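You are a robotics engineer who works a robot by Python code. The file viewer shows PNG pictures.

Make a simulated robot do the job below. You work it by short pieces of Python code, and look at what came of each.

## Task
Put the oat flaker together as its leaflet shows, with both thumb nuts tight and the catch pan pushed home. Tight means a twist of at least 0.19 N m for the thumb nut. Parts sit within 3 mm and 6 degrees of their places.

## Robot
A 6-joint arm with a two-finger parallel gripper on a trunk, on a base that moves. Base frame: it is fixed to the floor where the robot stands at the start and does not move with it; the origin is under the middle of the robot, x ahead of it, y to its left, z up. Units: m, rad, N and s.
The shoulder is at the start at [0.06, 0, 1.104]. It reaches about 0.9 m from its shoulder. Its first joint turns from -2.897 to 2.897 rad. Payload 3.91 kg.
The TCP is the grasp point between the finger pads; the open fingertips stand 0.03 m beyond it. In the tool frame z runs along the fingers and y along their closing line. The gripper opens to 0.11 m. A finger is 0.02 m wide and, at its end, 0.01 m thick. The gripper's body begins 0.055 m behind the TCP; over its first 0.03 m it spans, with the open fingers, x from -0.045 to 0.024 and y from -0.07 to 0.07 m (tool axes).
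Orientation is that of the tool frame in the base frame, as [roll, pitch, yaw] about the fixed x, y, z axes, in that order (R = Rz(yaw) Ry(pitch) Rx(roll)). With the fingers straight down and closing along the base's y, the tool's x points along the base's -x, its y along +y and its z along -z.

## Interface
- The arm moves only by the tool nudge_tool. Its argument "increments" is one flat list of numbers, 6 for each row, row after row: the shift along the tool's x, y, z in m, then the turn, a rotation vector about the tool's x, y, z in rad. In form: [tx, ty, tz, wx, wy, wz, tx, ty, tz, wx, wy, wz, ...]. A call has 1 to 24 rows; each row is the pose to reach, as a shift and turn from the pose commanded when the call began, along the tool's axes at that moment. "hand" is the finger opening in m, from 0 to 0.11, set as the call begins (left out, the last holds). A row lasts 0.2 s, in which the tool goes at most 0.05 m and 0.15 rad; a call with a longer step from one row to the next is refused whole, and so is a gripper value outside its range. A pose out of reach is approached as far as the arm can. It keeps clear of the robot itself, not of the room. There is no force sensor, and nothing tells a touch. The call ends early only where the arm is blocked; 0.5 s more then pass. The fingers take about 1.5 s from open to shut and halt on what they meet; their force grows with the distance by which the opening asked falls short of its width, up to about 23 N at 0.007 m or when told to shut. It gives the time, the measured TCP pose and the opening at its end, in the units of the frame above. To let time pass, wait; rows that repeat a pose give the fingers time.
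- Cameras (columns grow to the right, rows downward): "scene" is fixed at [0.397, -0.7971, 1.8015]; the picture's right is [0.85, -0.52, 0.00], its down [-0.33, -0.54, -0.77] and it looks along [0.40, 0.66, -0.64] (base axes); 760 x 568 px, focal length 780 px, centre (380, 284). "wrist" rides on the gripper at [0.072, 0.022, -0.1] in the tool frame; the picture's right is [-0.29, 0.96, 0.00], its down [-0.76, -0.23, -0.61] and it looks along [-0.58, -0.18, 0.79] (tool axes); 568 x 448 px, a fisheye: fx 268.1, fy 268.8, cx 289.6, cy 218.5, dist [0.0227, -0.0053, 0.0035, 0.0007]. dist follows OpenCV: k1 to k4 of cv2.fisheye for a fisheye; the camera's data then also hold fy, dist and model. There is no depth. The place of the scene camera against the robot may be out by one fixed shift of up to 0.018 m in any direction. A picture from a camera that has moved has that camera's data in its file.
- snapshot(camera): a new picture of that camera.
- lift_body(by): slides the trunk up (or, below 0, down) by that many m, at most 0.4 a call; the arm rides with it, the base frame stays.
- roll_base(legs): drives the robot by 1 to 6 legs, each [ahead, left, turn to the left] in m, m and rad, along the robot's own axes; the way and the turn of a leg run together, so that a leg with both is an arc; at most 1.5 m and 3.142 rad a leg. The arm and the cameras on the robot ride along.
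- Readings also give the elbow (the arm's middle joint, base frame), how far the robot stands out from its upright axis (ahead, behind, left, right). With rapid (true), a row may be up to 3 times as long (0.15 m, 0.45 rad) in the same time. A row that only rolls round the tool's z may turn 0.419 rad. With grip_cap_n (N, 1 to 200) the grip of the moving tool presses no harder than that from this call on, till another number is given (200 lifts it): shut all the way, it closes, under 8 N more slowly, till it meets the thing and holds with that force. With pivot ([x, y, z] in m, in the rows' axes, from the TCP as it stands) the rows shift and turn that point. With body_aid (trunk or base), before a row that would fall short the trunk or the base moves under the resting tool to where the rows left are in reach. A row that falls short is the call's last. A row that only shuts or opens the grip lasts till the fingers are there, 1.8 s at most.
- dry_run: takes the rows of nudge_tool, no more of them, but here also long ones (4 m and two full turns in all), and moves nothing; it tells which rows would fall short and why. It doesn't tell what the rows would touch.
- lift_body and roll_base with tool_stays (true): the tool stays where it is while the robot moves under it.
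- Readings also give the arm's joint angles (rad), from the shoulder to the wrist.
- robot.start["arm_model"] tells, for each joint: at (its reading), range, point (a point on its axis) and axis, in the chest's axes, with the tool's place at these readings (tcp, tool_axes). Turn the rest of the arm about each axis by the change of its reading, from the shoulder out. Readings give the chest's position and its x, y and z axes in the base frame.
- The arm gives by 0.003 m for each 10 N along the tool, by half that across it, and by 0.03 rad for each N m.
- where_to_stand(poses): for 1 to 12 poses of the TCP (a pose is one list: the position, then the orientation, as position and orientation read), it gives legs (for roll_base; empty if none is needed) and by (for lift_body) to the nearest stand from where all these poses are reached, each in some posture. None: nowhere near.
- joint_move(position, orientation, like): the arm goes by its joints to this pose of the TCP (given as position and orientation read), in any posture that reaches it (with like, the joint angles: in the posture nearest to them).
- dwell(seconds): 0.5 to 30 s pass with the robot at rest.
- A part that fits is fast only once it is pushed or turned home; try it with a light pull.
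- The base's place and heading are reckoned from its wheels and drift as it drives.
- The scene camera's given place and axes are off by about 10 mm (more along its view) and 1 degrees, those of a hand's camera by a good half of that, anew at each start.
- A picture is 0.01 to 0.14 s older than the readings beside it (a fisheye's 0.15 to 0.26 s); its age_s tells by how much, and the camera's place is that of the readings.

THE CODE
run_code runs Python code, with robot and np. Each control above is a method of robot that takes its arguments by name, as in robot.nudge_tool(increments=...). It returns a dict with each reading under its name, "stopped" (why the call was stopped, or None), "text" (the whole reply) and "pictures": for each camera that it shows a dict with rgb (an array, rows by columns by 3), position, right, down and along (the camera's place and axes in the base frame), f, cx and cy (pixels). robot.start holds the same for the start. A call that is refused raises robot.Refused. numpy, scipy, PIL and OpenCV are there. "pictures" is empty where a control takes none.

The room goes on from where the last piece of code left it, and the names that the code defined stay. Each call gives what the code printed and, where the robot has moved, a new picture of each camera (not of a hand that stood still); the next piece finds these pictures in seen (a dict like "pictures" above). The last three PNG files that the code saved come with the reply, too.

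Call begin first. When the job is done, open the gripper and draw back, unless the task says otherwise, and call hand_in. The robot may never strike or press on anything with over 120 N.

Request:
begin()

```text
The code runs in /workdir/runs/start0.
t: 0.0
position: [0.2898, -0.1889, 1.2358]
orientation: [3.141, 0.0, 3.141]
gripper_width: 0.1097
joint angles: [0.689, -0.023, 0.0, 1.583, 0.0, 1.581, -0.689]
elbow: [0.0289, 0.0247, 1.4675]
trunk travel left (down, up): [-0.544, 0.046]
robot x, y, heading: [-0.0006, -0.0005, 0.001]
stands out: [0.344, 0.296, 0.296, 0.296]
chest position: [0.0006, 0.0008, 1.1033]
chest axes: [[1.0, 0.0, 0.0], [0.0, 1.0, -0.0002], [0.0, 0.0002, 1.0]]
at 0 s; pictures: scene, wrist
```

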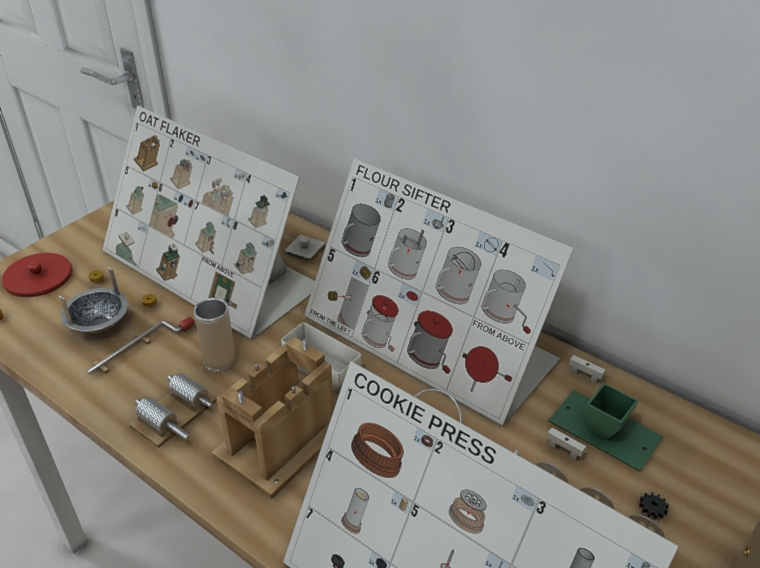

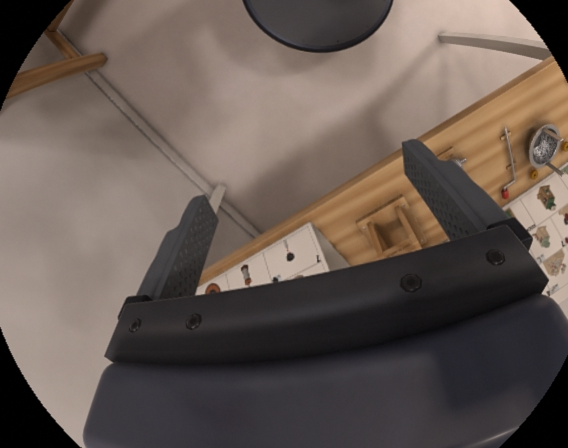

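```python
import pprint, os
from PIL import Image
s=robot.start
for k,v in s.items():
    if k=='pictures':
        for c,p in v.items():
            print(c,{a:(b if a!='rgb' else b.shape) for a,b in p.items()})
    else: print(k, v)
def crop(img,box,sc,name):
    im=Image.fromarray(img).crop(box); im=im.resize((int(im.width*sc),int(im.height*sc)),Image.LANCZOS); im.save(name)
sc=s['pictures']['scene']['rgb']
crop(sc,(90,95,310,345),4.5,'a.png')
crop(sc,(0,230,380,520),3.5,'b.png')
crop(sc,(460,330,760,568),4,'c.png')
print(os.getcwd())
```

```text
stopped None
text t: 0.0
position: [0.2898, -0.1889, 1.2358]
orientation: [3.141, 0.0, 3.141]
gripper_width: 0.1097
joint angles: [0.689, -0.023, 0.0, 1.583, 0.0, 1.581, -0.689]
elbow: [0.0289, 0.0247, 1.4675]
trunk travel left (down, up): [-0.544, 0.046]
robot x, y, heading: [-0.0006, -0.0005, 0.001]
stands out: [0.344, 0.296, 0.296, 0.296]
chest position: [0.0006, 0.0008, 1.1033]
chest axes: [[1.0, 0.0, 0.0], [0.0, 1.0, -0.0002], [0.0, 0.0002, 1.0]]
t 0.0
position [0.2898, -0.1889, 1.2358]
orientation [3.141, 0.0, 3.141]
gripper_width 0.1097
joint angles [0.689, -0.023, 0.0, 1.583, 0.0, 1.581, -0.689]
elbow [0.0289, 0.0247, 1.4675]
trunk travel left (down, up) [-0.544, 0.046]
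robot x, y, heading [-0.0006, -0.0005, 0.001]
stands out [0.344, 0.296, 0.296, 0.296]
chest position [0.0006, 0.0008, 1.1033]
chest axes [[1.0, 0.0, 0.0], [0.0, 1.0, -0.0002], [0.0, 0.0002, 1.0]]
scene {'position': array([ 0.397 , -0.7971,  1.8015]), 'right': array([ 0.8544, -0.5197,  0.    ]), 'down': array([-0.3314, -0.5449, -0.7702]), 'along': array([ 0.4003,  0.6581, -0.6378]), 'f': 780.3, 'cx': 380.0, 'cy': 284.0, 'age_s': 0.139, 'rgb': (568, 760, 3)}
wrist {'position': array([ 0.2178, -0.1683,  1.334 ]), 'right': array([ 2.909e-01,  9.568e-01, -2.000e-04]), 'down': array([ 0.76  , -0.231 ,  0.6076]), 'along': array([ 0.5812, -0.1769, -0.7942]), 'f': 268.1, 'cx': 289.6, 'cy': 218.5, 'fy': 268.8, 'dist': array([ 0.0227, -0.0053,  0.0035,  0.0007]), 'model': 'fisheye', 'age_s': 0.234, 'rgb': (448, 568, 3)}
arm_model {'at': [0.68993, -0.02269, 0.0, 1.58266, 0.0, 1.58162, -0.68993], 'range': [[-2.86234, 2.86234], [-1.46608, 2.05949], [0.0, 0.0], [0.03491, 2.6529], [-2.86234, 2.86234], [-2.00713, 2.00713], [-3.00197, 3.00197]], 'point': [[0.06, -0.0002, -0.1655], [0.06, -0.0002, 0.0002], [0.0581, 0.0013, 0.1093], [0.0305, 0.024, 0.3634], [0.1137, -0.0446, 0.3345], [0.2899, -0.19, 0.337], [0.2899, -0.19, 0.267]], 'axis': [[0.0, 0.0002, -1.0], [0.6364, 0.7713, 0.0002], [0.0, 0.0, 0.0], [0.6364, 0.7713, 0.0002], [0.7713, -0.6364, 0.0107], [0.6364, 0.7713, 0.0001], [0.0, 0.0002, -1.0]], 'slides': [False, False, False, False, False, False, False], 'tcp': [0.2899, -0.19, 0.132], 'tool_axes': [[-1.0, 0.0, 0.0], [0.0, 1.0, 0.0002], [0.0, 0.0002, -1.0]]}
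/workdir/runs/start0
at 0 s; pictures: a.png, b.png, c.png
```

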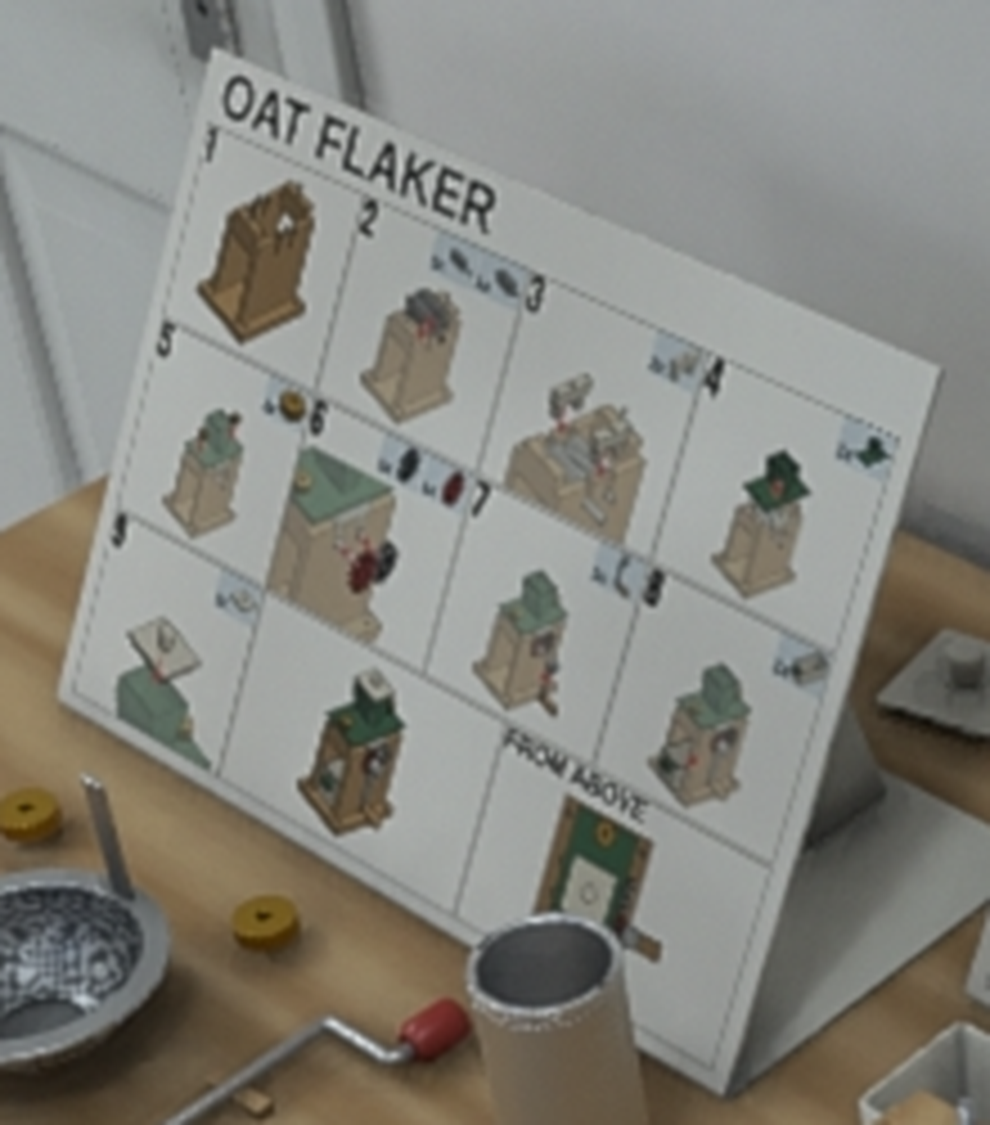

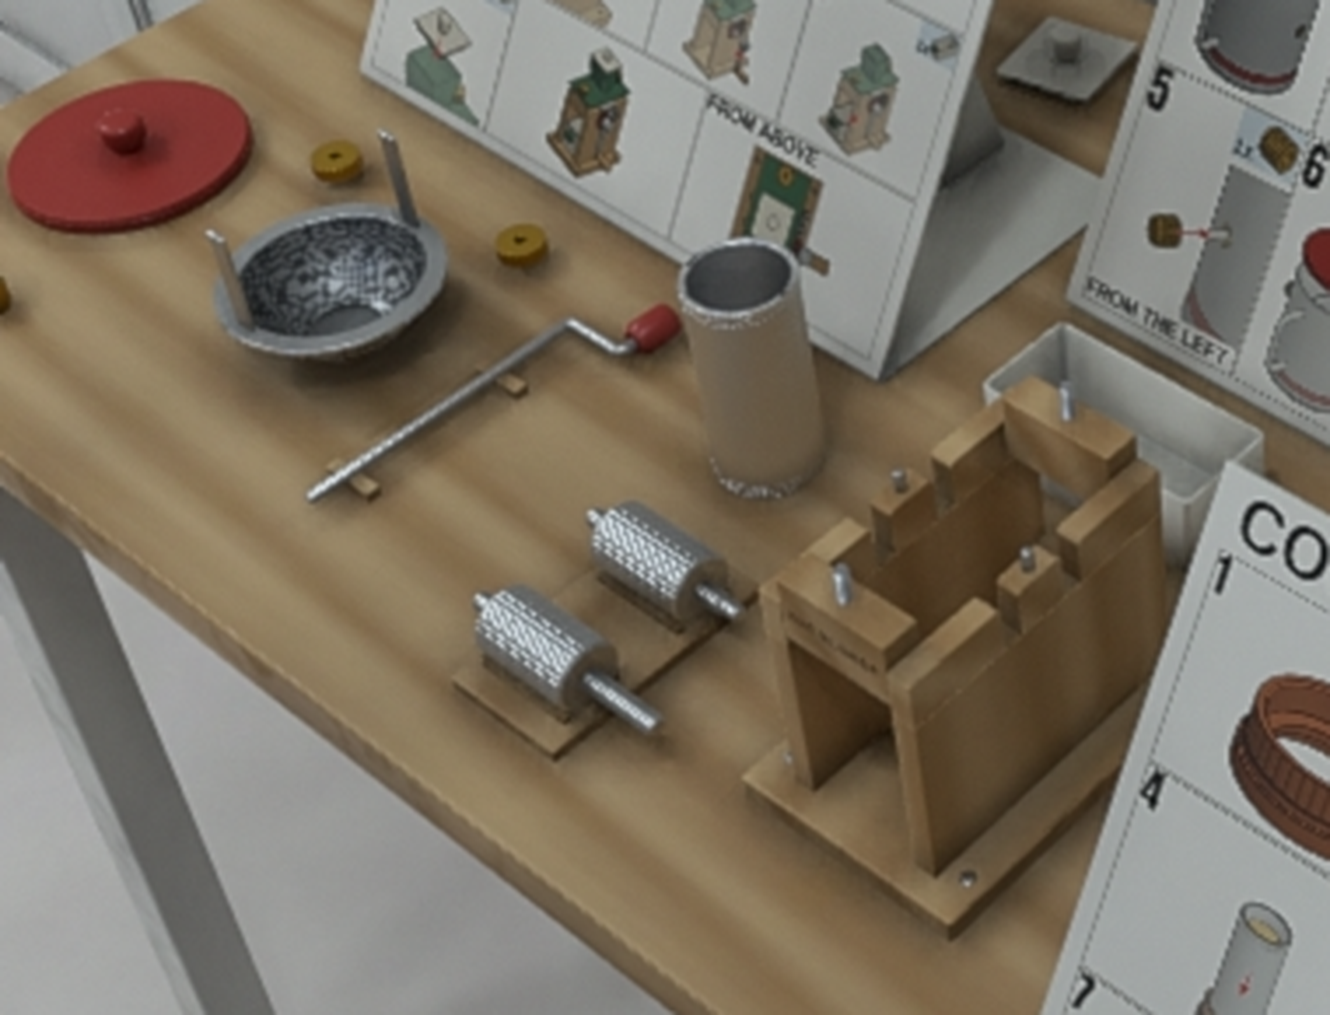

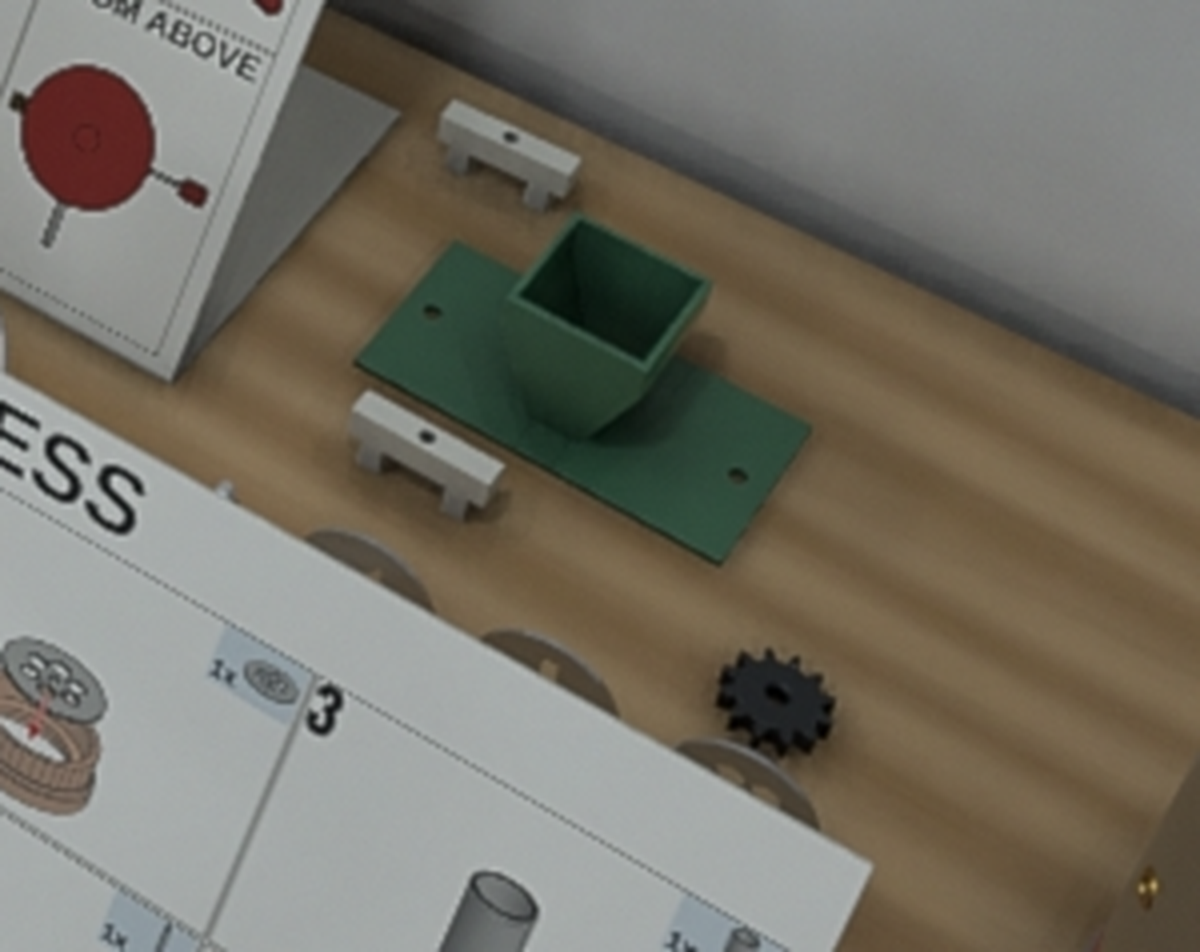

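```python
lib = r'''
import numpy as np, cv2, pickle, time
from PIL import Image, ImageDraw
from scipy.spatial.transform import Rotation as Rot
np.set_printoptions(precision=4, suppress=True, linewidth=160)
def A(*a): return np.array(a,float)
def rpy2R(o): return Rot.from_euler('xyz',o).as_matrix()
def R2rpy(R): return Rot.from_matrix(R).as_euler('xyz')
def rv(v): return Rot.from_rotvec(v).as_matrix()
def Rz(a): return rv([0,0,a])
def Ry(a): return rv([0,a,0])
def Rx(a): return rv([a,0,0])
def unit(v): v=np.array(v,float); return v/np.linalg.norm(v)
D2R=np.pi/180
def camR(p): return np.array([p['right'],p['down'],p['along']]).T
def ray(p,uv):
    u,v=uv
    if p.get('model')=='fisheye':
        x=(u-p['cx'])/p['f']; y=(v-p['cy'])/p['fy']; td=np.hypot(x,y); th=td; k=p['dist']
        for i in range(20): th=td/(1+k[0]*th**2+k[1]*th**4+k[2]*th**6+k[3]*th**8)
        d=A(np.sin(th)*x/max(td,1e-9),np.sin(th)*y/max(td,1e-9),np.cos(th))
    else: d=unit([(u-p['cx'])/p['f'],(v-p['cy'])/p['f'],1])
    return np.array(p['position'],float),unit(camR(p)@d)
def proj(p,X):
    X=np.array(X,float); c=(X-np.array(p['position']))@camR(p)
    if p.get('model')=='fisheye':
        r=np.hypot(c[...,0],c[...,1]); th=np.arctan2(r,c[...,2]); k=p['dist']
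        td=th*(1+k[0]*th**2+k[1]*th**4+k[2]*th**6+k[3]*th**8); s=td/np.maximum(r,1e-12)
        return np.stack([p['cx']+p['f']*s*c[...,0],p['cy']+p['fy']*s*c[...,1]],-1)
    return np.stack([p['cx']+p['f']*c[...,0]/c[...,2],p['cy']+p['f']*c[...,1]/c[...,2]],-1)
def onz(p,uv,z):
    o,d=ray(p,uv); return o+d*(z-o[2])/d[2]
def onplane(p,uv,P,n):
    o,d=ray(p,uv); n=np.array(n,float); return o+d*((np.array(P)-o)@n)/(d@n)
def tri(obs,verbose=True):
    M=np.zeros((3,3)); b=np.zeros(3)
    for p,uv in obs:
        o,d=ray(p,uv); Q=np.eye(3)-np.outer(d,d); M+=Q; b+=Q@o
    X=np.linalg.solve(M,b)
    if verbose: print('tri',X,[np.round(proj(p,X)-np.array(uv),1).tolist() for p,uv in obs])
    return X
def crop(img,box,sc,name,grid=0):
    if isinstance(img,dict): img=img['rgb']
    im=Image.fromarray(img).crop(box); im=im.resize((int(im.width*sc),int(im.height*sc)),Image.BICUBIC)
    if grid:
        d=ImageDraw.Draw(im)
        for x in range((box[0]//grid+1)*grid,box[2],grid):
            X=(x+.5-box[0])*sc; d.line([(X,0),(X,8)],fill=(255,255,0)); d.text((X+2,8),str(x),fill=(255,255,0))
            for y in range((box[1]//grid+1)*grid,box[3],grid):
                Y=(y+.5-box[1])*sc; d.ellipse([X-1,Y-1,X+1,Y+1],fill=(0,255,255))
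        for y in range((box[1]//grid+1)*grid,box[3],grid):
            Y=(y+.5-box[1])*sc; d.line([(0,Y),(8,Y)],fill=(255,255,0)); d.text((10,Y-5),str(y),fill=(255,255,0))
    im.save(name)
def ortho(p,P0,ex,ey,w,h,res,name=None,grid=None):
    # picture of plane through P0 (centre), ex right, ey up
    ex=np.array(ex,float); ey=np.array(ey,float)
    nx=int(w/res); ny=int(h/res)
    a=(np.arange(nx)-nx/2)*res; b=-(np.arange(ny)-ny/2)*res
    X=np.array(P0,float)+a[None,:,None]*ex+b[:,None,None]*ey
    uv=proj(p,X).astype(np.float32)
    im=cv2.remap(p['rgb'],uv[...,0],uv[...,1],cv2.INTER_CUBIC)
    if grid:
        I=Image.fromarray(im); d=ImageDraw.Draw(I)
        a0=np.array(P0)@ex; b0=np.array(P0)@ey
        As=np.arange(np.ceil((a0-w/2)/grid),(a0+w/2)/grid)*grid; Bs=np.arange(np.ceil((b0-h/2)/grid),(b0+h/2)/grid)*grid
        for aa in As:
            x=(aa-a0)/res+nx/2; d.text((x+2,2),'%.0f'%(aa*1000),fill=(255,255,0))
            for bb in Bs:
                y=-(bb-b0)/res+ny/2; d.line([(x-3,y),(x+3,y)],fill=(0,255,255)); d.line([(x,y-3),(x,y+3)],fill=(0,255,255))
        for bb in Bs:
            y=-(bb-b0)/res+ny/2; d.text((2,y-5),'%.0f'%(bb*1000),fill=(255,255,0))
        im=np.array(I)
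    if name: Image.fromarray(im).save(name)
    return im
def top(p,c,w,h,res,name=None,grid=None):
    # seen from above: up is +x, right is -y (labels along the top are -y)
    return ortho(p,c,[0,-1,0],[1,0,0],w,h,res,name,grid)
def pin(p,target,fov,size,name=None,up=(0,0,1)):
    o=np.array(p['position']); z=unit(np.array(target)-o); x=unit(np.cross(z,up)); y=np.cross(z,x)
    W,H=size; f=W/2/np.tan(fov*D2R/2)
    u,v=np.meshgrid(np.arange(W)-W/2,np.arange(H)-H/2)
    X=o+z+u[...,None]/f*x+v[...,None]/f*y
    uv=proj(p,X).astype(np.float32)
    im=cv2.remap(p['rgb'],uv[...,0],uv[...,1],cv2.INTER_CUBIC)
    if name: Image.fromarray(im).save(name)
    return dict(rgb=im,position=o,right=x,down=y,along=z,f=f,cx=W/2,cy=H/2)
'''
open('lib.py','w').write(lib); exec(lib)
S0=s['pictures']['scene']; W0=s['pictures']['wrist']
crop(W0,(300,100,568,330),4.5,'a.png',20)
tri([(S0,(149,299)),(W0,(533,173))])
tri([(S0,(187,324)),(W0,(505,193))])
tri([(S0,(90,372)),(W0,(505,129))])
tri([(S0,(350,362)),(W0,(310,223))])
```

```text
tri [0.6019 0.3686 0.8605] [[-0.9, -3.3], [-2.1, -0.9]]
tri [0.6391 0.2702 0.8607] [[-0.9, -5.0], [-3.0, -1.5]]
tri [0.4588 0.24   0.8617] [[-0.3, -5.4], [-3.5, -1.8]]
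tri [ 0.6381 -0.1931  0.9995] [[-53.7, 84.0], [29.6, 57.5]]
at 0 s; pictures: a.png
```

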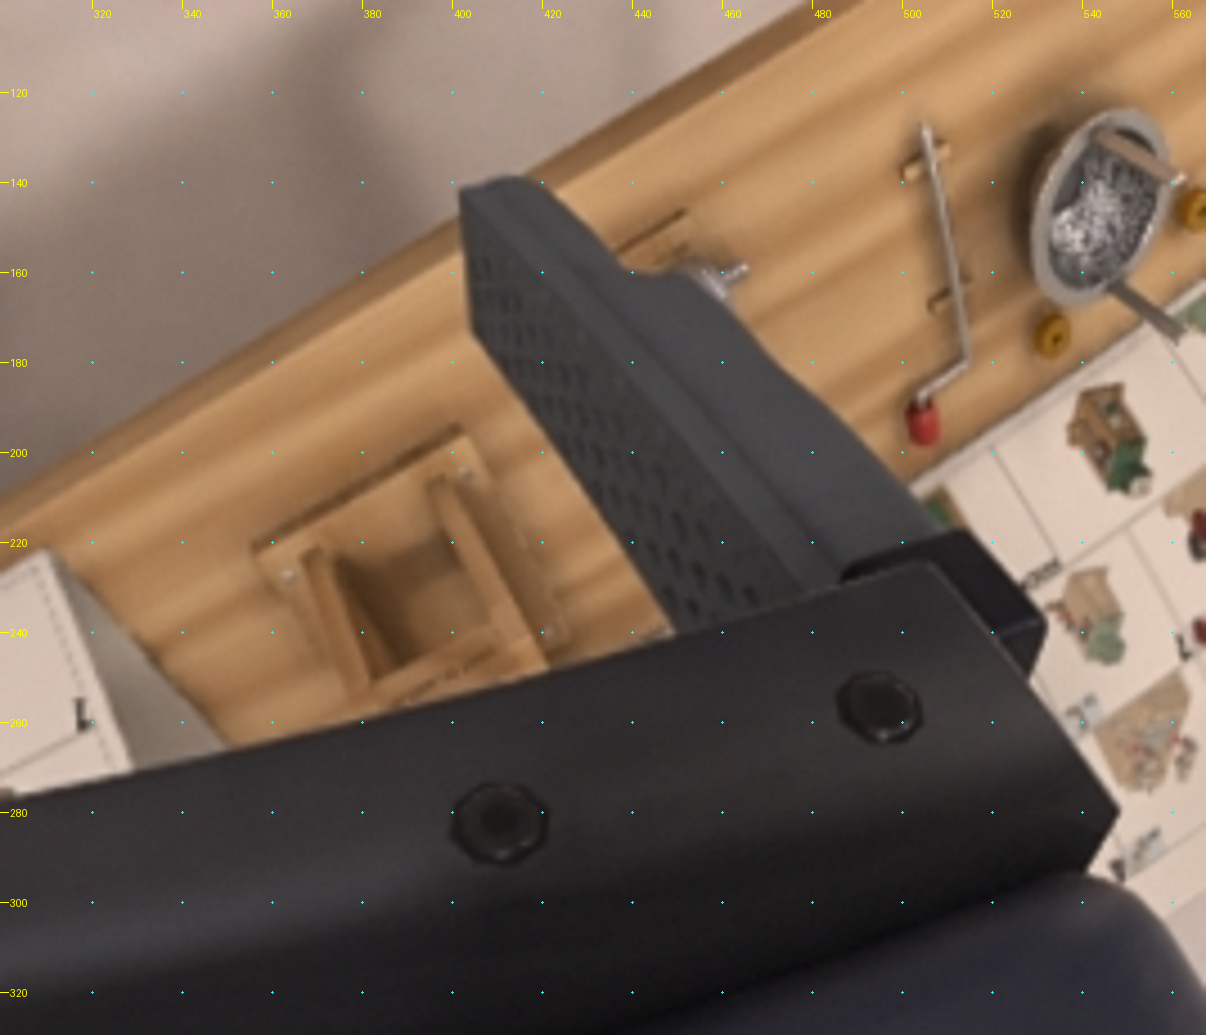

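```python
top(S0,[0.7,-0.05,0.85],1.6,0.8,0.0011,'a.png',0.1)
for n,uv in dict(oatBL=(104,251),oatBR=(251,339),sifBL=(305,316),sifBR=(503,425),cookBL=(283,572)).items(): print(n,onz(S0,uv,0.85))
for z in (1.0,1.03,1.06,1.09,1.12):
    print(z,[onz(S0,uv,z) for uv in [(137,106),(299,177),(354,158),(573,248),(350,362),(678,546)]])
```

```text
oatBL [0.5732 0.5627 0.85  ]
oatBR [0.721 0.173 0.85 ]
sifBL [0.83   0.1776 0.85  ]
sifBR [ 0.9788 -0.2121  0.85  ]
cookBL [ 0.5743 -0.2589  0.85  ]
1.0 [array([0.7609, 0.8407, 1.    ]), array([0.9347, 0.3878, 1.    ]), array([1.061 , 0.3946, 1.    ]), array([ 1.2313, -0.0589,  1.    ]), array([ 0.7719, -0.0978,  1.    ]), array([ 0.9472, -0.5497,  1.    ])]
1.03 [array([0.7473, 0.7794, 1.03  ]), array([0.9146, 0.3435, 1.03  ]), array([1.0361, 0.35  , 1.03  ]), array([ 1.2001, -0.0865,  1.03  ]), array([ 0.7578, -0.124 ,  1.03  ]), array([ 0.9266, -0.559 ,  1.03  ])]
1.06 [array([0.7337, 0.7181, 1.06  ]), array([0.8945, 0.2991, 1.06  ]), array([1.0113, 0.3054, 1.06  ]), array([ 1.1689, -0.1142,  1.06  ]), array([ 0.7438, -0.1502,  1.06  ]), array([ 0.906 , -0.5682,  1.06  ])]
1.09 [array([0.7201, 0.6568, 1.09  ]), array([0.8744, 0.2548, 1.09  ]), array([0.9864, 0.2608, 1.09  ]), array([ 1.1376, -0.1418,  1.09  ]), array([ 0.7298, -0.1764,  1.09  ]), array([ 0.8854, -0.5775,  1.09  ])]
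1.12 [array([0.7064, 0.5955, 1.12  ]), array([0.8542, 0.2104, 1.12  ]), array([0.9616, 0.2162, 1.12  ]), array([ 1.1064, -0.1694,  1.12  ]), array([ 0.7158, -0.2025,  1.12  ]), array([ 0.8648, -0.5868,  1.12  ])]
at 0 s; pictures: a.png
```

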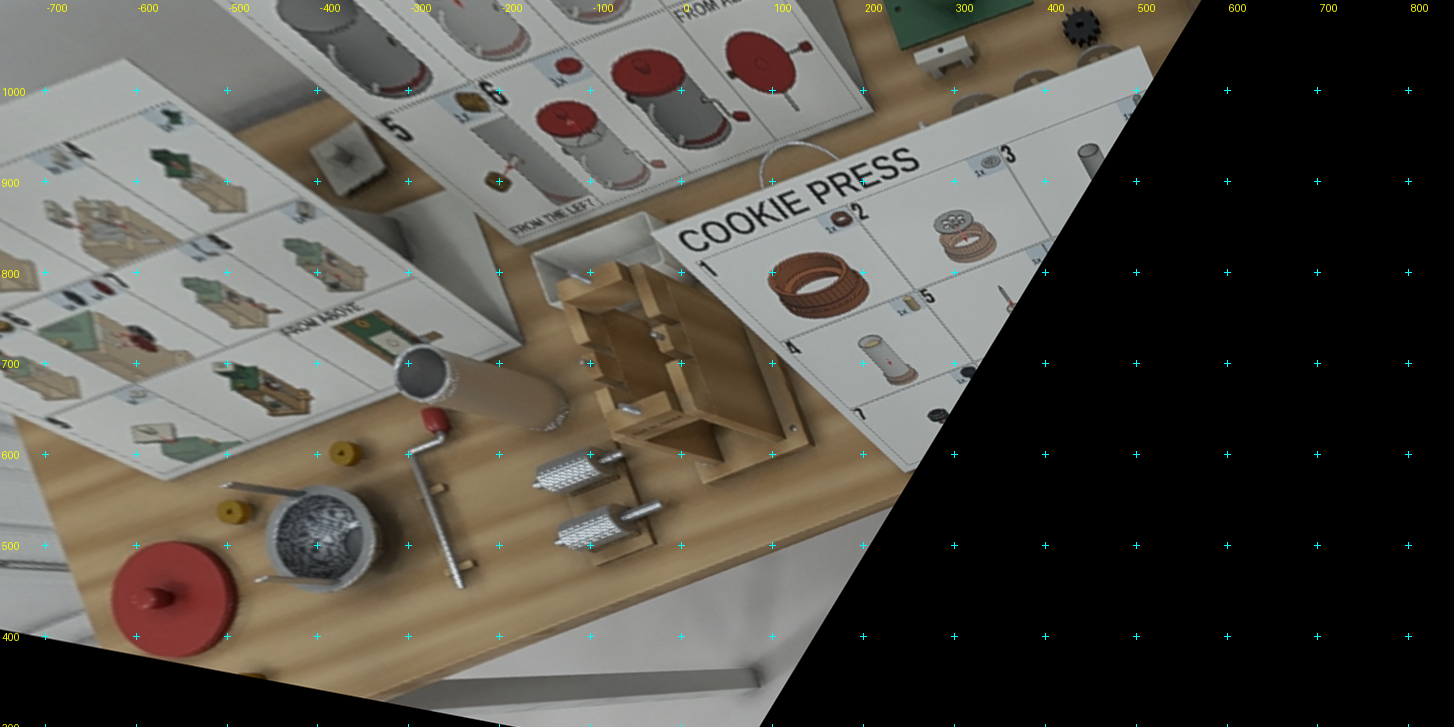

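```python
lib2 = r'''
class St: pass
if 'ST' not in globals():
    ST=St(); ST.p=np.array(robot.start['position']); ST.R=rpy2R(robot.start['orientation']); ST.last=robot.start; ST.n=0
    PIC={}
def meas(r=None):
    r=r or ST.last
    return np.array(r['position']),rpy2R(r['orientation'])
def sync():
    ST.p,ST.R=meas()
def rep(r,tag=''):
    p,R=meas(r)
    print(tag,'t',r['t'],'p',p,'err mm',np.round((p-ST.p)*1000,1),'deg',np.round(Rot.from_matrix(R@ST.R.T).as_rotvec()/D2R,1),'w',r['gripper_width'],'q',np.round(r['joint angles'],2),'STOP '+str(r['stopped']) if r['stopped'] else '')
def rows_to(poses,step=0.04,rstep=0.13,p0=None,R0=None):
    p=ST.p if p0 is None else p0; R=ST.R if R0 is None else R0
    out=[]
    for (p1,R1) in poses:
        p1=np.array(p1,float); w=Rot.from_matrix(R.T@R1).as_rotvec()
        rs=rstep
        if np.hypot(w[0],w[1])<1e-6 and np.linalg.norm(p1-p)<1e-6 and rstep>=0.13: rs=0.3
        n=max(1,int(np.ceil(max(np.linalg.norm(p1-p)/step,np.linalg.norm(w)/rs)-1e-6)))
        for i in range(1,n+1): out.append((p+(p1-p)*i/n,R@rv(w*i/n)))
        p,R=p1,R1
    return out
def incs(rows):
    L=[]
    for p,R in rows:
        L+=list(ST.R.T@(p-ST.p))+list(Rot.from_matrix(ST.R.T@R).as_rotvec())
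    return [float(x) for x in L]
def run_rows(rows,quiet=False,**kw):
    i=0
    while i<len(rows):
        ch=rows[i:i+24]
        # keep each call's turn under 2.8 rad
        for j,(p,R) in enumerate(ch):
            if np.linalg.norm(Rot.from_matrix(ST.R.T@R).as_rotvec())>2.8: ch=ch[:j]; break
        r=robot.nudge_tool(increments=incs(ch),**kw); kw.pop('hand',None)
        ST.last=r; ST.p,ST.R=ch[-1]; i+=len(ch)
        if r['stopped']:
            rep(r); print(r['text']); sync(); return r
    if not quiet: rep(r)
    return r
def go(p=None,R=None,step=0.04,rstep=0.13,hold=0,quiet=False,**kw):
    p=ST.p if p is None else np.array(p,float); R=ST.R if R is None else R
    rows=rows_to([(p,R)],step,rstep); rows+= [rows[-1]]*hold
    return run_rows(rows,quiet,**kw)
def path(poses,step=0.04,rstep=0.13,**kw): return run_rows(rows_to(poses,step,rstep),**kw)
def mv(d,**kw): return go(ST.p+np.array(d,float),**kw)
def grip(w,n=3,**kw): return run_rows([(ST.p,ST.R)]*n,hand=w,**kw)
def dry(poses):
    r=robot.dry_run(increments=incs([(np.array(p,float),R) for p,R in poses])); print(r['text']); return r
def snap(name=None,cam='wrist'):
    r=robot.snapshot(camera=cam); p=dict(r['pictures'][cam])
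    if 'position' in r: ST.last=r
    p['tcp'],p['R']=meas(); p['cp'],p['cR']=ST.p.copy(),ST.R.copy(); p['w']=ST.last['gripper_width']; p['base']=ST.last['robot x, y, heading']
    if name: PIC[name]=p
    return p
def down(yaw,tilt=0):
    # fingers down; yaw = direction in which the tool's -x points; tilt>0 swings the fingers toward that direction
    return Rz(yaw)@Ry(-tilt)@np.diag([-1.,1,-1])
'''
open('lib2.py','w').write(lib2); exec(lib2)
TA=21.5*D2R
dry([([0.5,0.1,1.27],down(TA,0.5))])
r=go([0.5,0.1,1.27],down(TA,0.5))
print(r['text']); print(r['pictures'].keys())
p=snap('o1'); print({k:v for k,v in p.items() if k!='rgb'})
crop(p,(0,0,568,448),2,'a.png')
```

```text
every row is in reach
 t 2.9 p [0.5001 0.1011 1.2671] err mm [ 0.1  1.1 -2.9] deg [-0.   0.3  0. ] w 0.1097 q [-0.18  0.13  0.    1.41  0.1   1.11 -0.22] 
t: 2.9
position: [0.5001, 0.1011, 1.2671]
orientation: [3.14, 0.495, -2.767]
gripper_width: 0.1097
joint angles: [-0.182, 0.133, 0.0, 1.41, 0.103, 1.114, -0.215]
elbow: [0.0783, 0.0025, 1.4665]
joints allow a turn about the tool's z of: [3.142, -2.793]
trunk travel left (down, up): [-0.544, 0.046]
robot x, y, heading: [-0.0006, -0.0005, 0.001]
stands out: [0.545, 0.296, 0.296, 0.296]
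chest position: [0.0009, 0.0012, 1.1033]
chest axes: [[1.0, 0.0, -0.0003], [0.0, 1.0, -0.0005], [0.0003, 0.0005, 1.0]]
dict_keys([])
{'position': array([0.3884, 0.079 , 1.3206]), 'right': array([-0.1109,  0.9841,  0.1384]), 'down': array([ 0.4384, -0.0765,  0.8955]), 'along': array([ 0.8919,  0.1599, -0.423 ]), 'f': 268.1, 'cx': 289.6, 'cy': 218.5, 'fy': 268.8, 'dist': array([ 0.0227, -0.0053,  0.0035,  0.0007]), 'model': 'fisheye', 'age_s': 0.233, 'tcp': array([0.5001, 0.1011, 1.2671]), 'R': array([[-0.8189, -0.3666,  0.4415],
       [-0.322 ,  0.9304,  0.1753],
       [-0.475 ,  0.0014, -0.88  ]]), 'cp': array([0.5 , 0.1 , 1.27]), 'cR': array([[-0.8165, -0.3665,  0.4461],
       [-0.3216,  0.9304,  0.1757],
       [-0.4794,  0.    , -0.8776]]), 'w': 0.1097, 'base': [-0.0006, -0.0005, 0.001]}
at 3 s; pictures: scene, wrist, a.png
```

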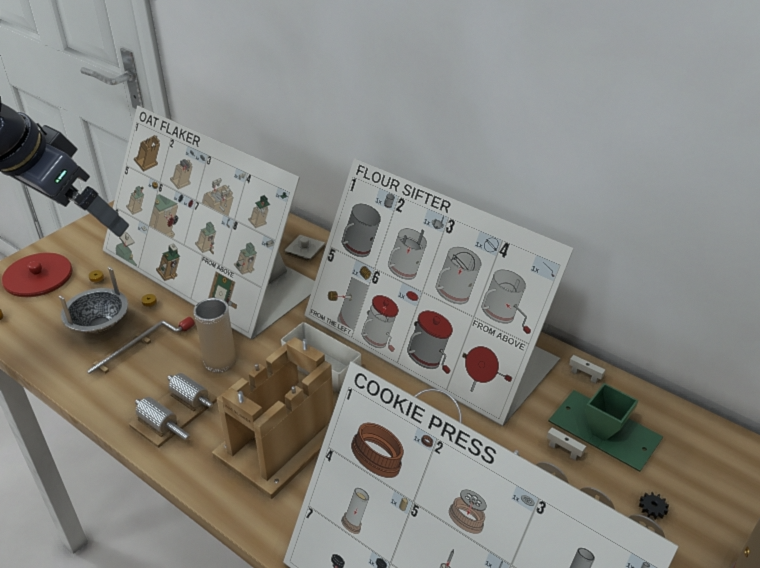

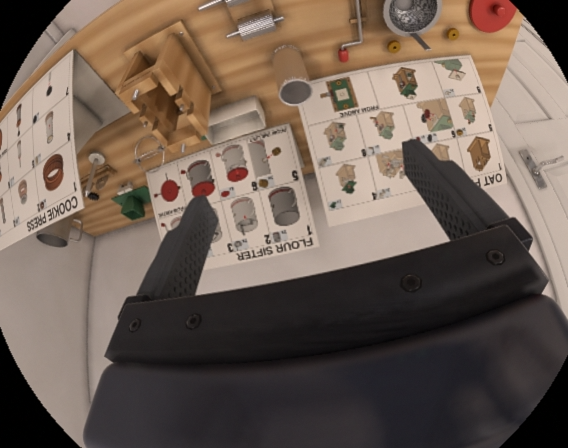

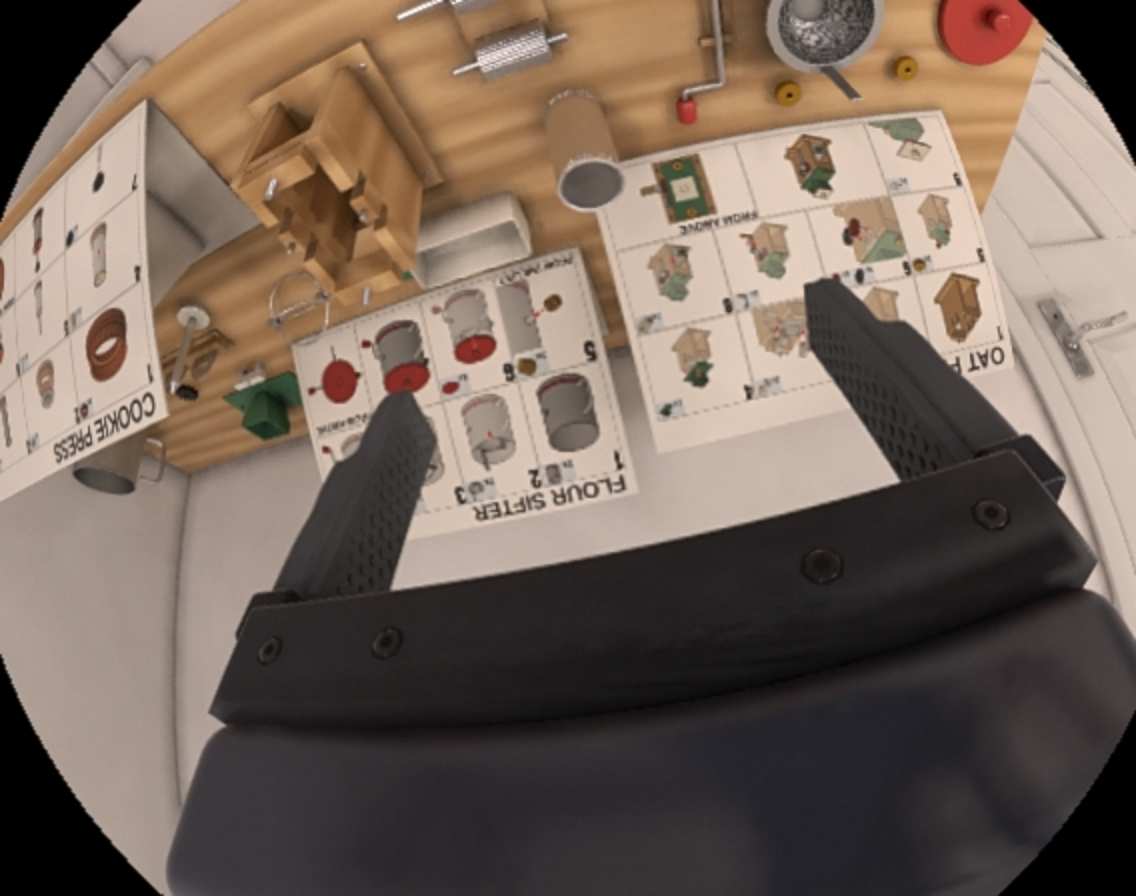

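```python
p=PIC['o1']
BL=tri([(S0,(104,251)),(p,(470,55))])
TR=tri([(S0,(299,177)),(p,(329,225))])
TL=tri([(S0,(137,106)),(p,(507,184))])
sBR=tri([(S0,(503,425)),(p,(146,172))])
sTL=tri([(S0,(354,158)),(p,(319,246))])
cTL=tri([(S0,(350,362)),(p,(84,209))])
n1=tri([(S0,(149,299)),(p,(394,46.5))])
n2=tri([(S0,(96,275)),(p,(453,34))])
print(np.linalg.norm(TR-TL),np.linalg.norm(TL-BL), np.arctan2(*(TL-TR)[[0,1]])/D2R)
print(p['position']-(p['tcp']+p['R']@A(.072,.022,-.1)), p['R'].T@camR(p))
```

```text
tri [0.583  0.6048 0.828 ] [[1.3, -3.5], [-1.1, -3.0]]
tri [0.8676 0.2403 1.1081] [[-0.4, -4.2], [-2.0, -2.8]]
tri [0.7057 0.6078 1.123 ] [[-2.7, -3.9], [-3.2, -2.2]]
tri [ 0.986  -0.2068  0.8496] [[1.5, -3.9], [-1.0, -2.0]]
tri [0.9741 0.2405 1.1134] [[-0.6, -4.7], [-2.0, -2.8]]
tri [ 0.7249 -0.1901  1.1111] [[1.6, -3.8], [-1.6, -2.7]]
tri [0.6088 0.3874 0.8412] [[1.4, -2.3], [-0.6, -2.3]]
tri [0.5447 0.5205 0.8348] [[1.5, -2.3], [-0.5, -2.3]]
0.4019093806228677 0.3195916358472928 -23.771334797733342
[-0.0005 -0.0019 -0.0003] [[-0.2918 -0.7598 -0.581 ]
 [ 0.9564 -0.2306 -0.1788]
 [ 0.0018 -0.6079  0.794 ]]
at 3 s; pictures: none, as the robot has not moved
```

```python
U=A(np.cos(TA),np.sin(TA),0); V=A(-np.sin(TA),np.cos(TA),0); Z=A(0,0,1)
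CAM=A(.072,.022,-.1)
Lc=A(0.722,0.41,0.98); Lx=-V; Ly=np.sin(25*D2R)*U+np.cos(25*D2R)*Z; Ln=np.cross(Lx,Ly); print(Ln)
R=down(TA,50*D2R)
cp=Lc+Ln*0.27+Z*0.02
tp=cp-R@CAM; print(tp)
dry([(tp+Z*0.08,R),(tp,R)])
path([(tp+Z*0.08,R),(tp,R)])
p=snap('L0')
ortho(p,Lc,Lx,Ly,0.46,0.36,0.00035,'a.png')
```

```text
[-0.8432 -0.3322  0.4226]
[0.6167 0.3449 1.105 ]
every row is in reach
 t 6.1 p [0.6187 0.3441 1.1041] err mm [ 2.  -0.8 -0.9] deg [ 0.1  0.  -0.2] w 0.1097 q [-0.61  0.69  0.    1.31 -0.57  0.33  0.7 ]
at 6 s; pictures: scene, wrist, a.png
```

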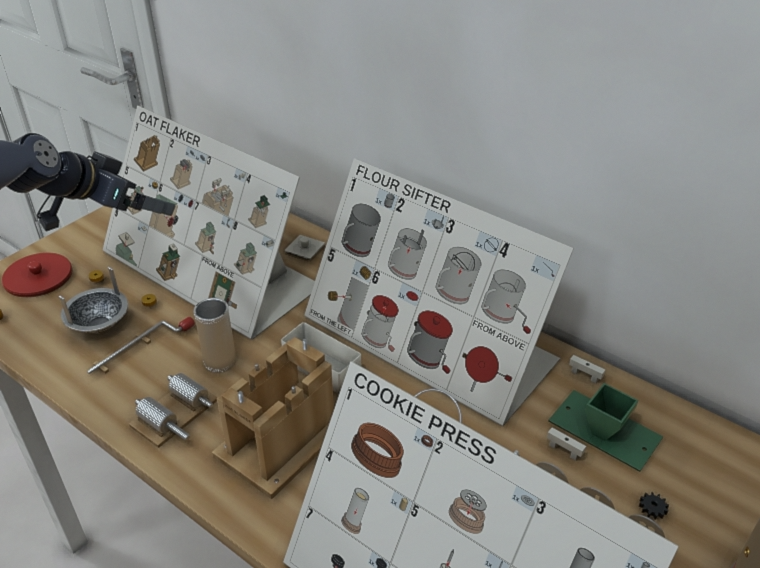

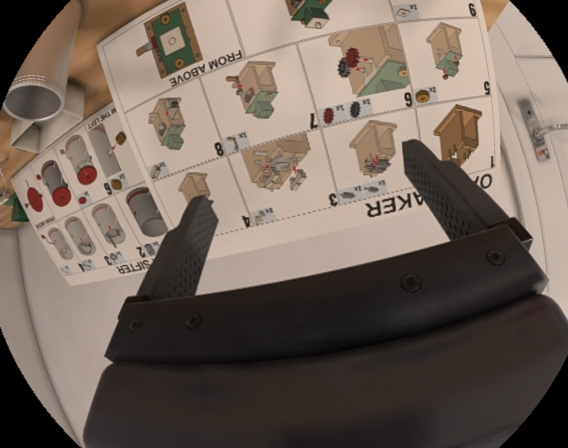

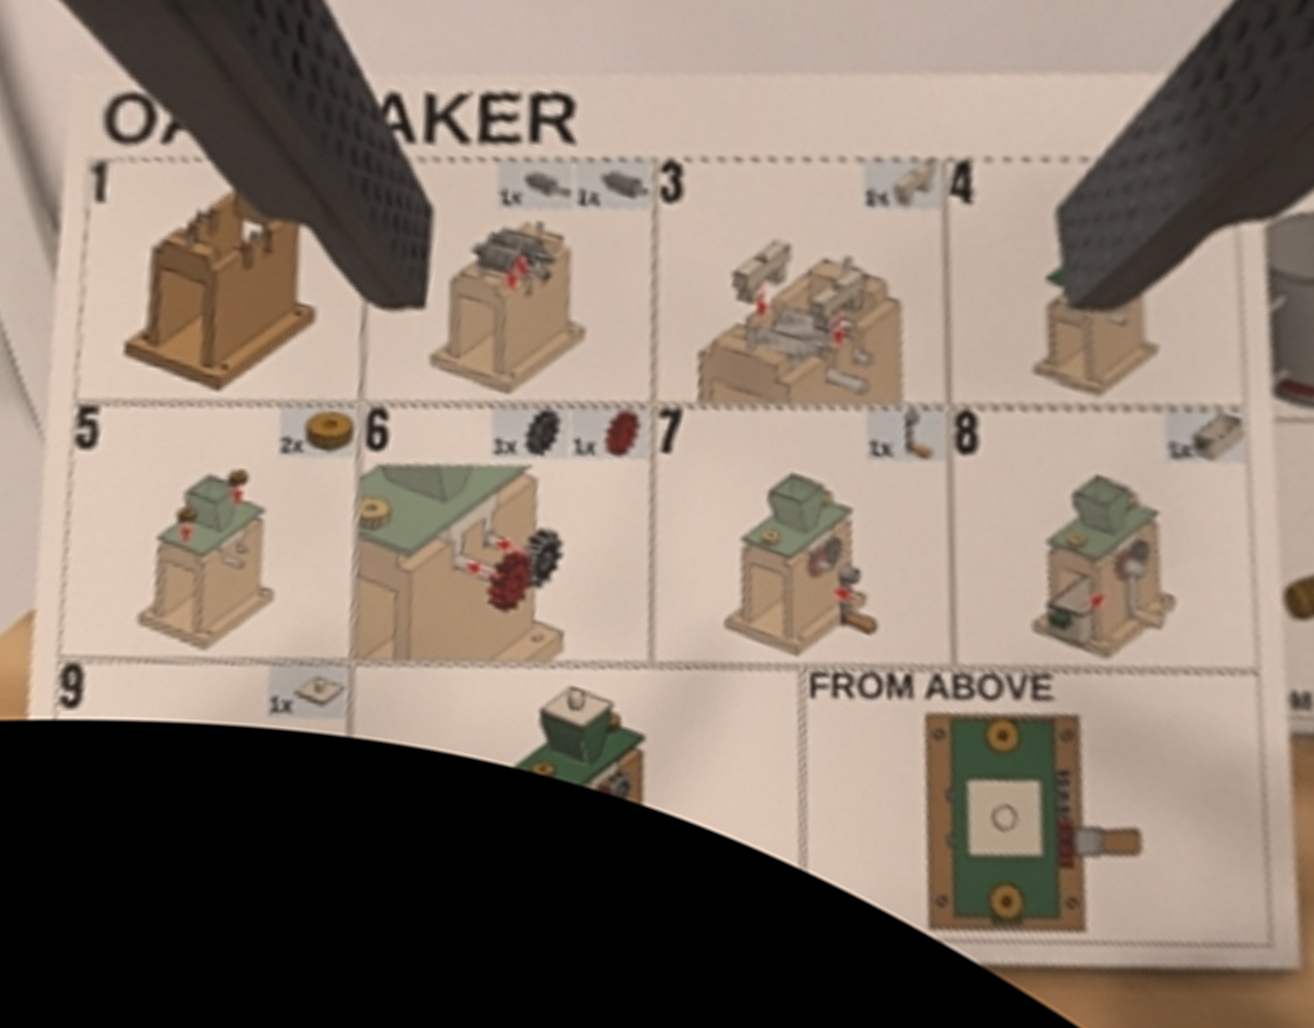

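```python
def Lpt(px,py): return Lc+(px-657)*0.00035*Lx-(py-514)*0.00035*Ly
def viewL(px,py,name,d=0.2,tilt=52):
    R=down(TA,tilt*D2R); T=Lpt(px,py)
    cp=T+Ln*d; tp=cp-R@CAM
    go(tp,R); p=snap(name)
    ortho(p,T,Lx,Ly,0.23,0.13,0.00018,name+'.png')
viewL(650,280,'La')
viewL(650,540,'Lb')
viewL(1000,420,'Lc')
```

```text
t 7.2 p [0.7082 0.3813 1.1328] err mm [ 0.9 -1.9 -1.1] deg [-0.4  0.5 -0.3] w 0.1097 q [-0.57  0.9   0.    0.85 -0.32  0.52  0.41] 
 t 8.3 p [0.6729 0.3695 1.0513] err mm [ 1.4  0.4 -0.1] deg [-0.2  0.3 -0.1] w 0.1097 q [-0.59  0.9   0.    1.13 -0.66  0.28  0.78] 
 t 9.8 p [0.7341 0.2602 1.0894] err mm [ 1.2 -1.4 -0.1] deg [-0.2  0.4 -0.2] w 0.1097 q [-0.37  0.86  0.    1.07  0.01  0.3  -0.02]
at 10 s; pictures: scene, wrist, La.png, Lb.png, Lc.png
```

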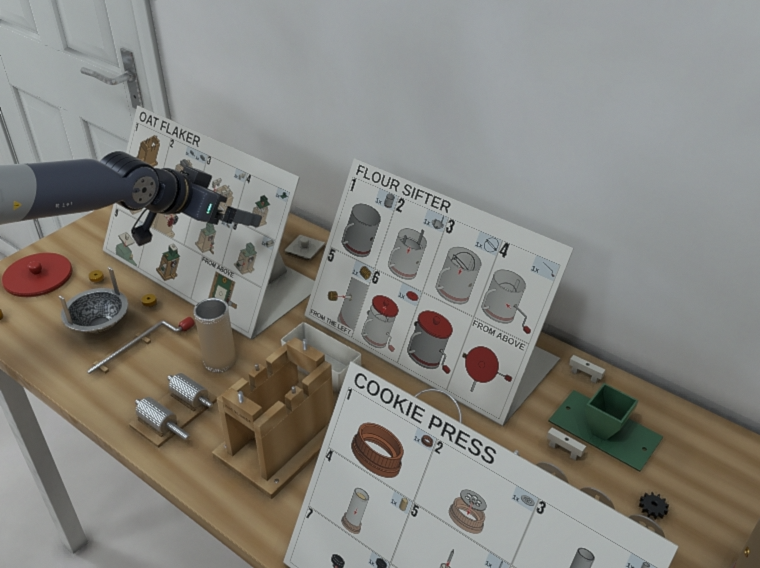

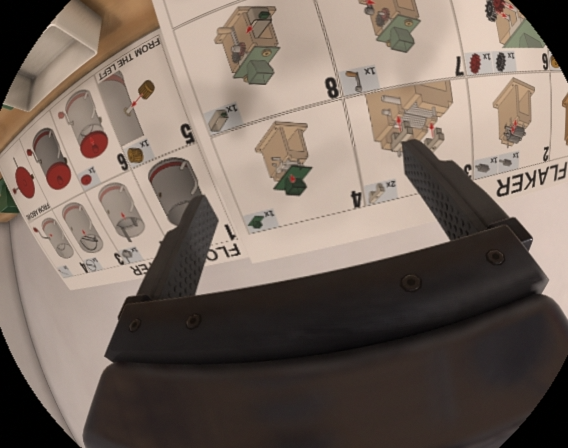

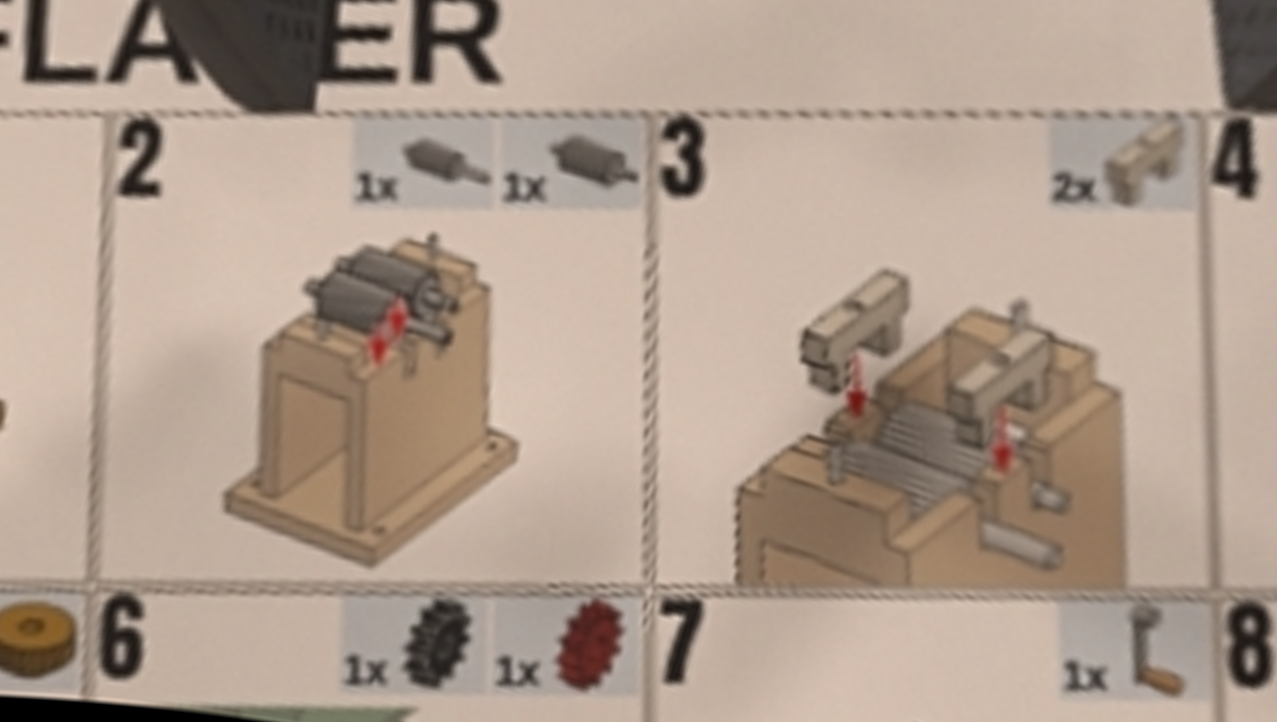

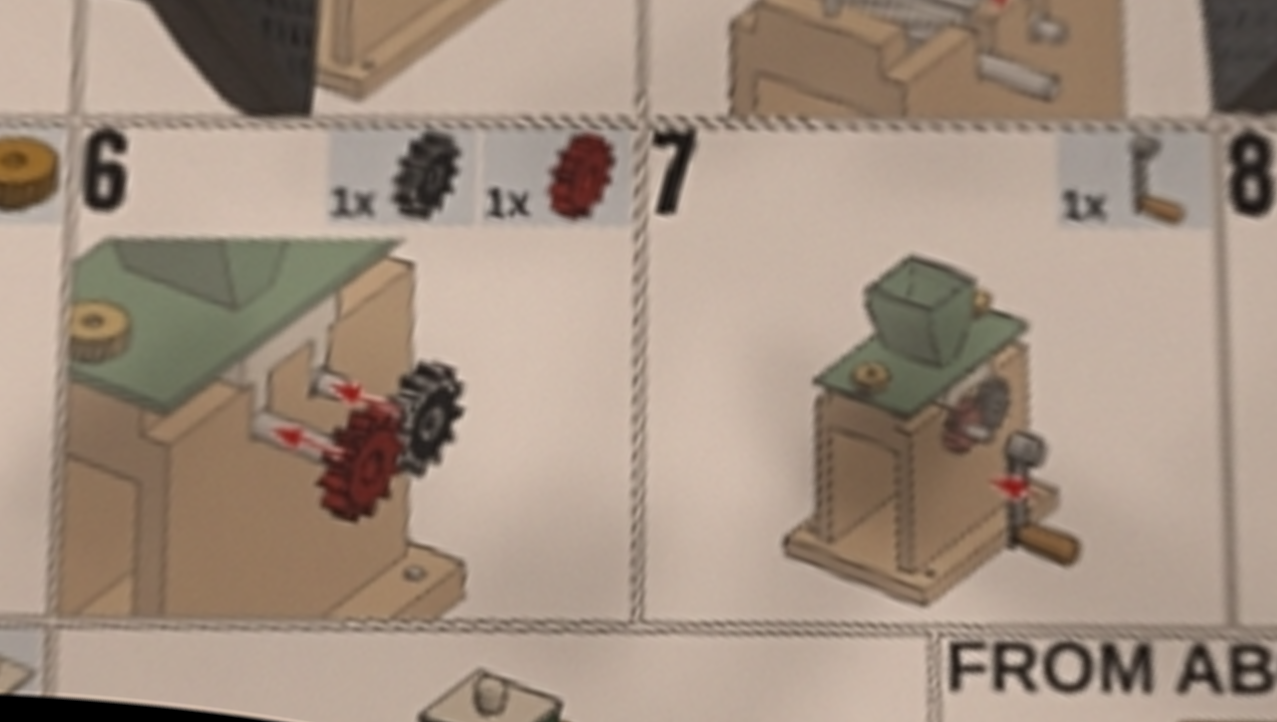

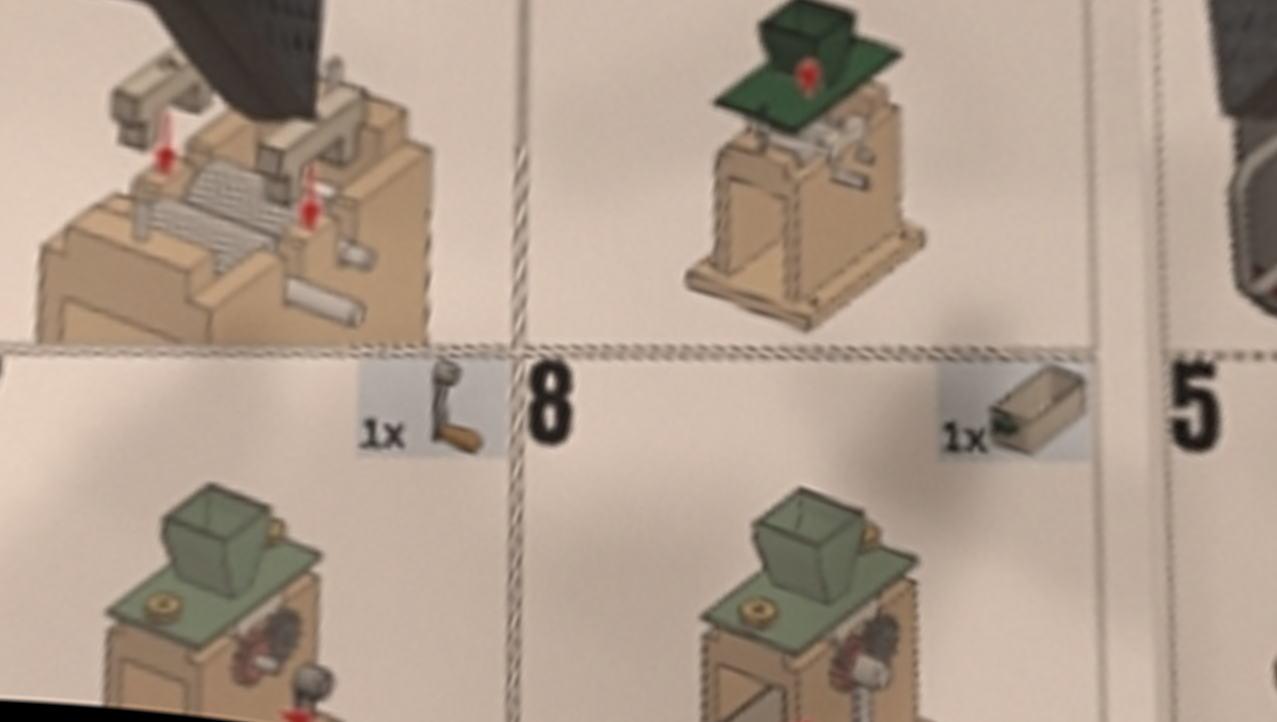

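```python
def viewL2(px,py,name,d=0.22,tilt=35,w=0.23,h=0.2):
    R=down(TA,tilt*D2R); T=Lpt(px,py)
    dirn=down(TA,(tilt+12)*D2R)[:,2]
    cp=T-dirn*d; tp=cp-R@CAM
    print('tip dist',(tp+R[:,2]*0.03-Lc)@Ln, 'cam',cp)
    go(tp,R); p=snap(name)
    ortho(p,T,Lx,Ly,w,h,0.00018,name+'.png')
viewL2(1020,680,'Ld',0.23)
viewL2(400,720,'Le',0.23)
```

```text
tip dist 0.07015969625590818 cam [0.5892 0.2211 1.0842]
 t 10.9 p [0.704  0.2434 1.0428] err mm [-1.5  0.1 -0.8] deg [-0.1  0.2 -0.2] w 0.1097 q [-0.36  0.89  0.    1.03  0.02  0.61 -0.03] 
tip dist 0.07015969625590814 cam [0.5042 0.4209 1.0715]
 t 12.5 p [0.6197 0.4439 1.0292] err mm [-0.8  0.9 -1.7] deg [-0.2  0.2 -0.3] w 0.1097 q [-0.73  1.    0.    0.88 -0.31  0.72  0.53]
at 12 s; pictures: scene, wrist, Ld.png, Le.png
```

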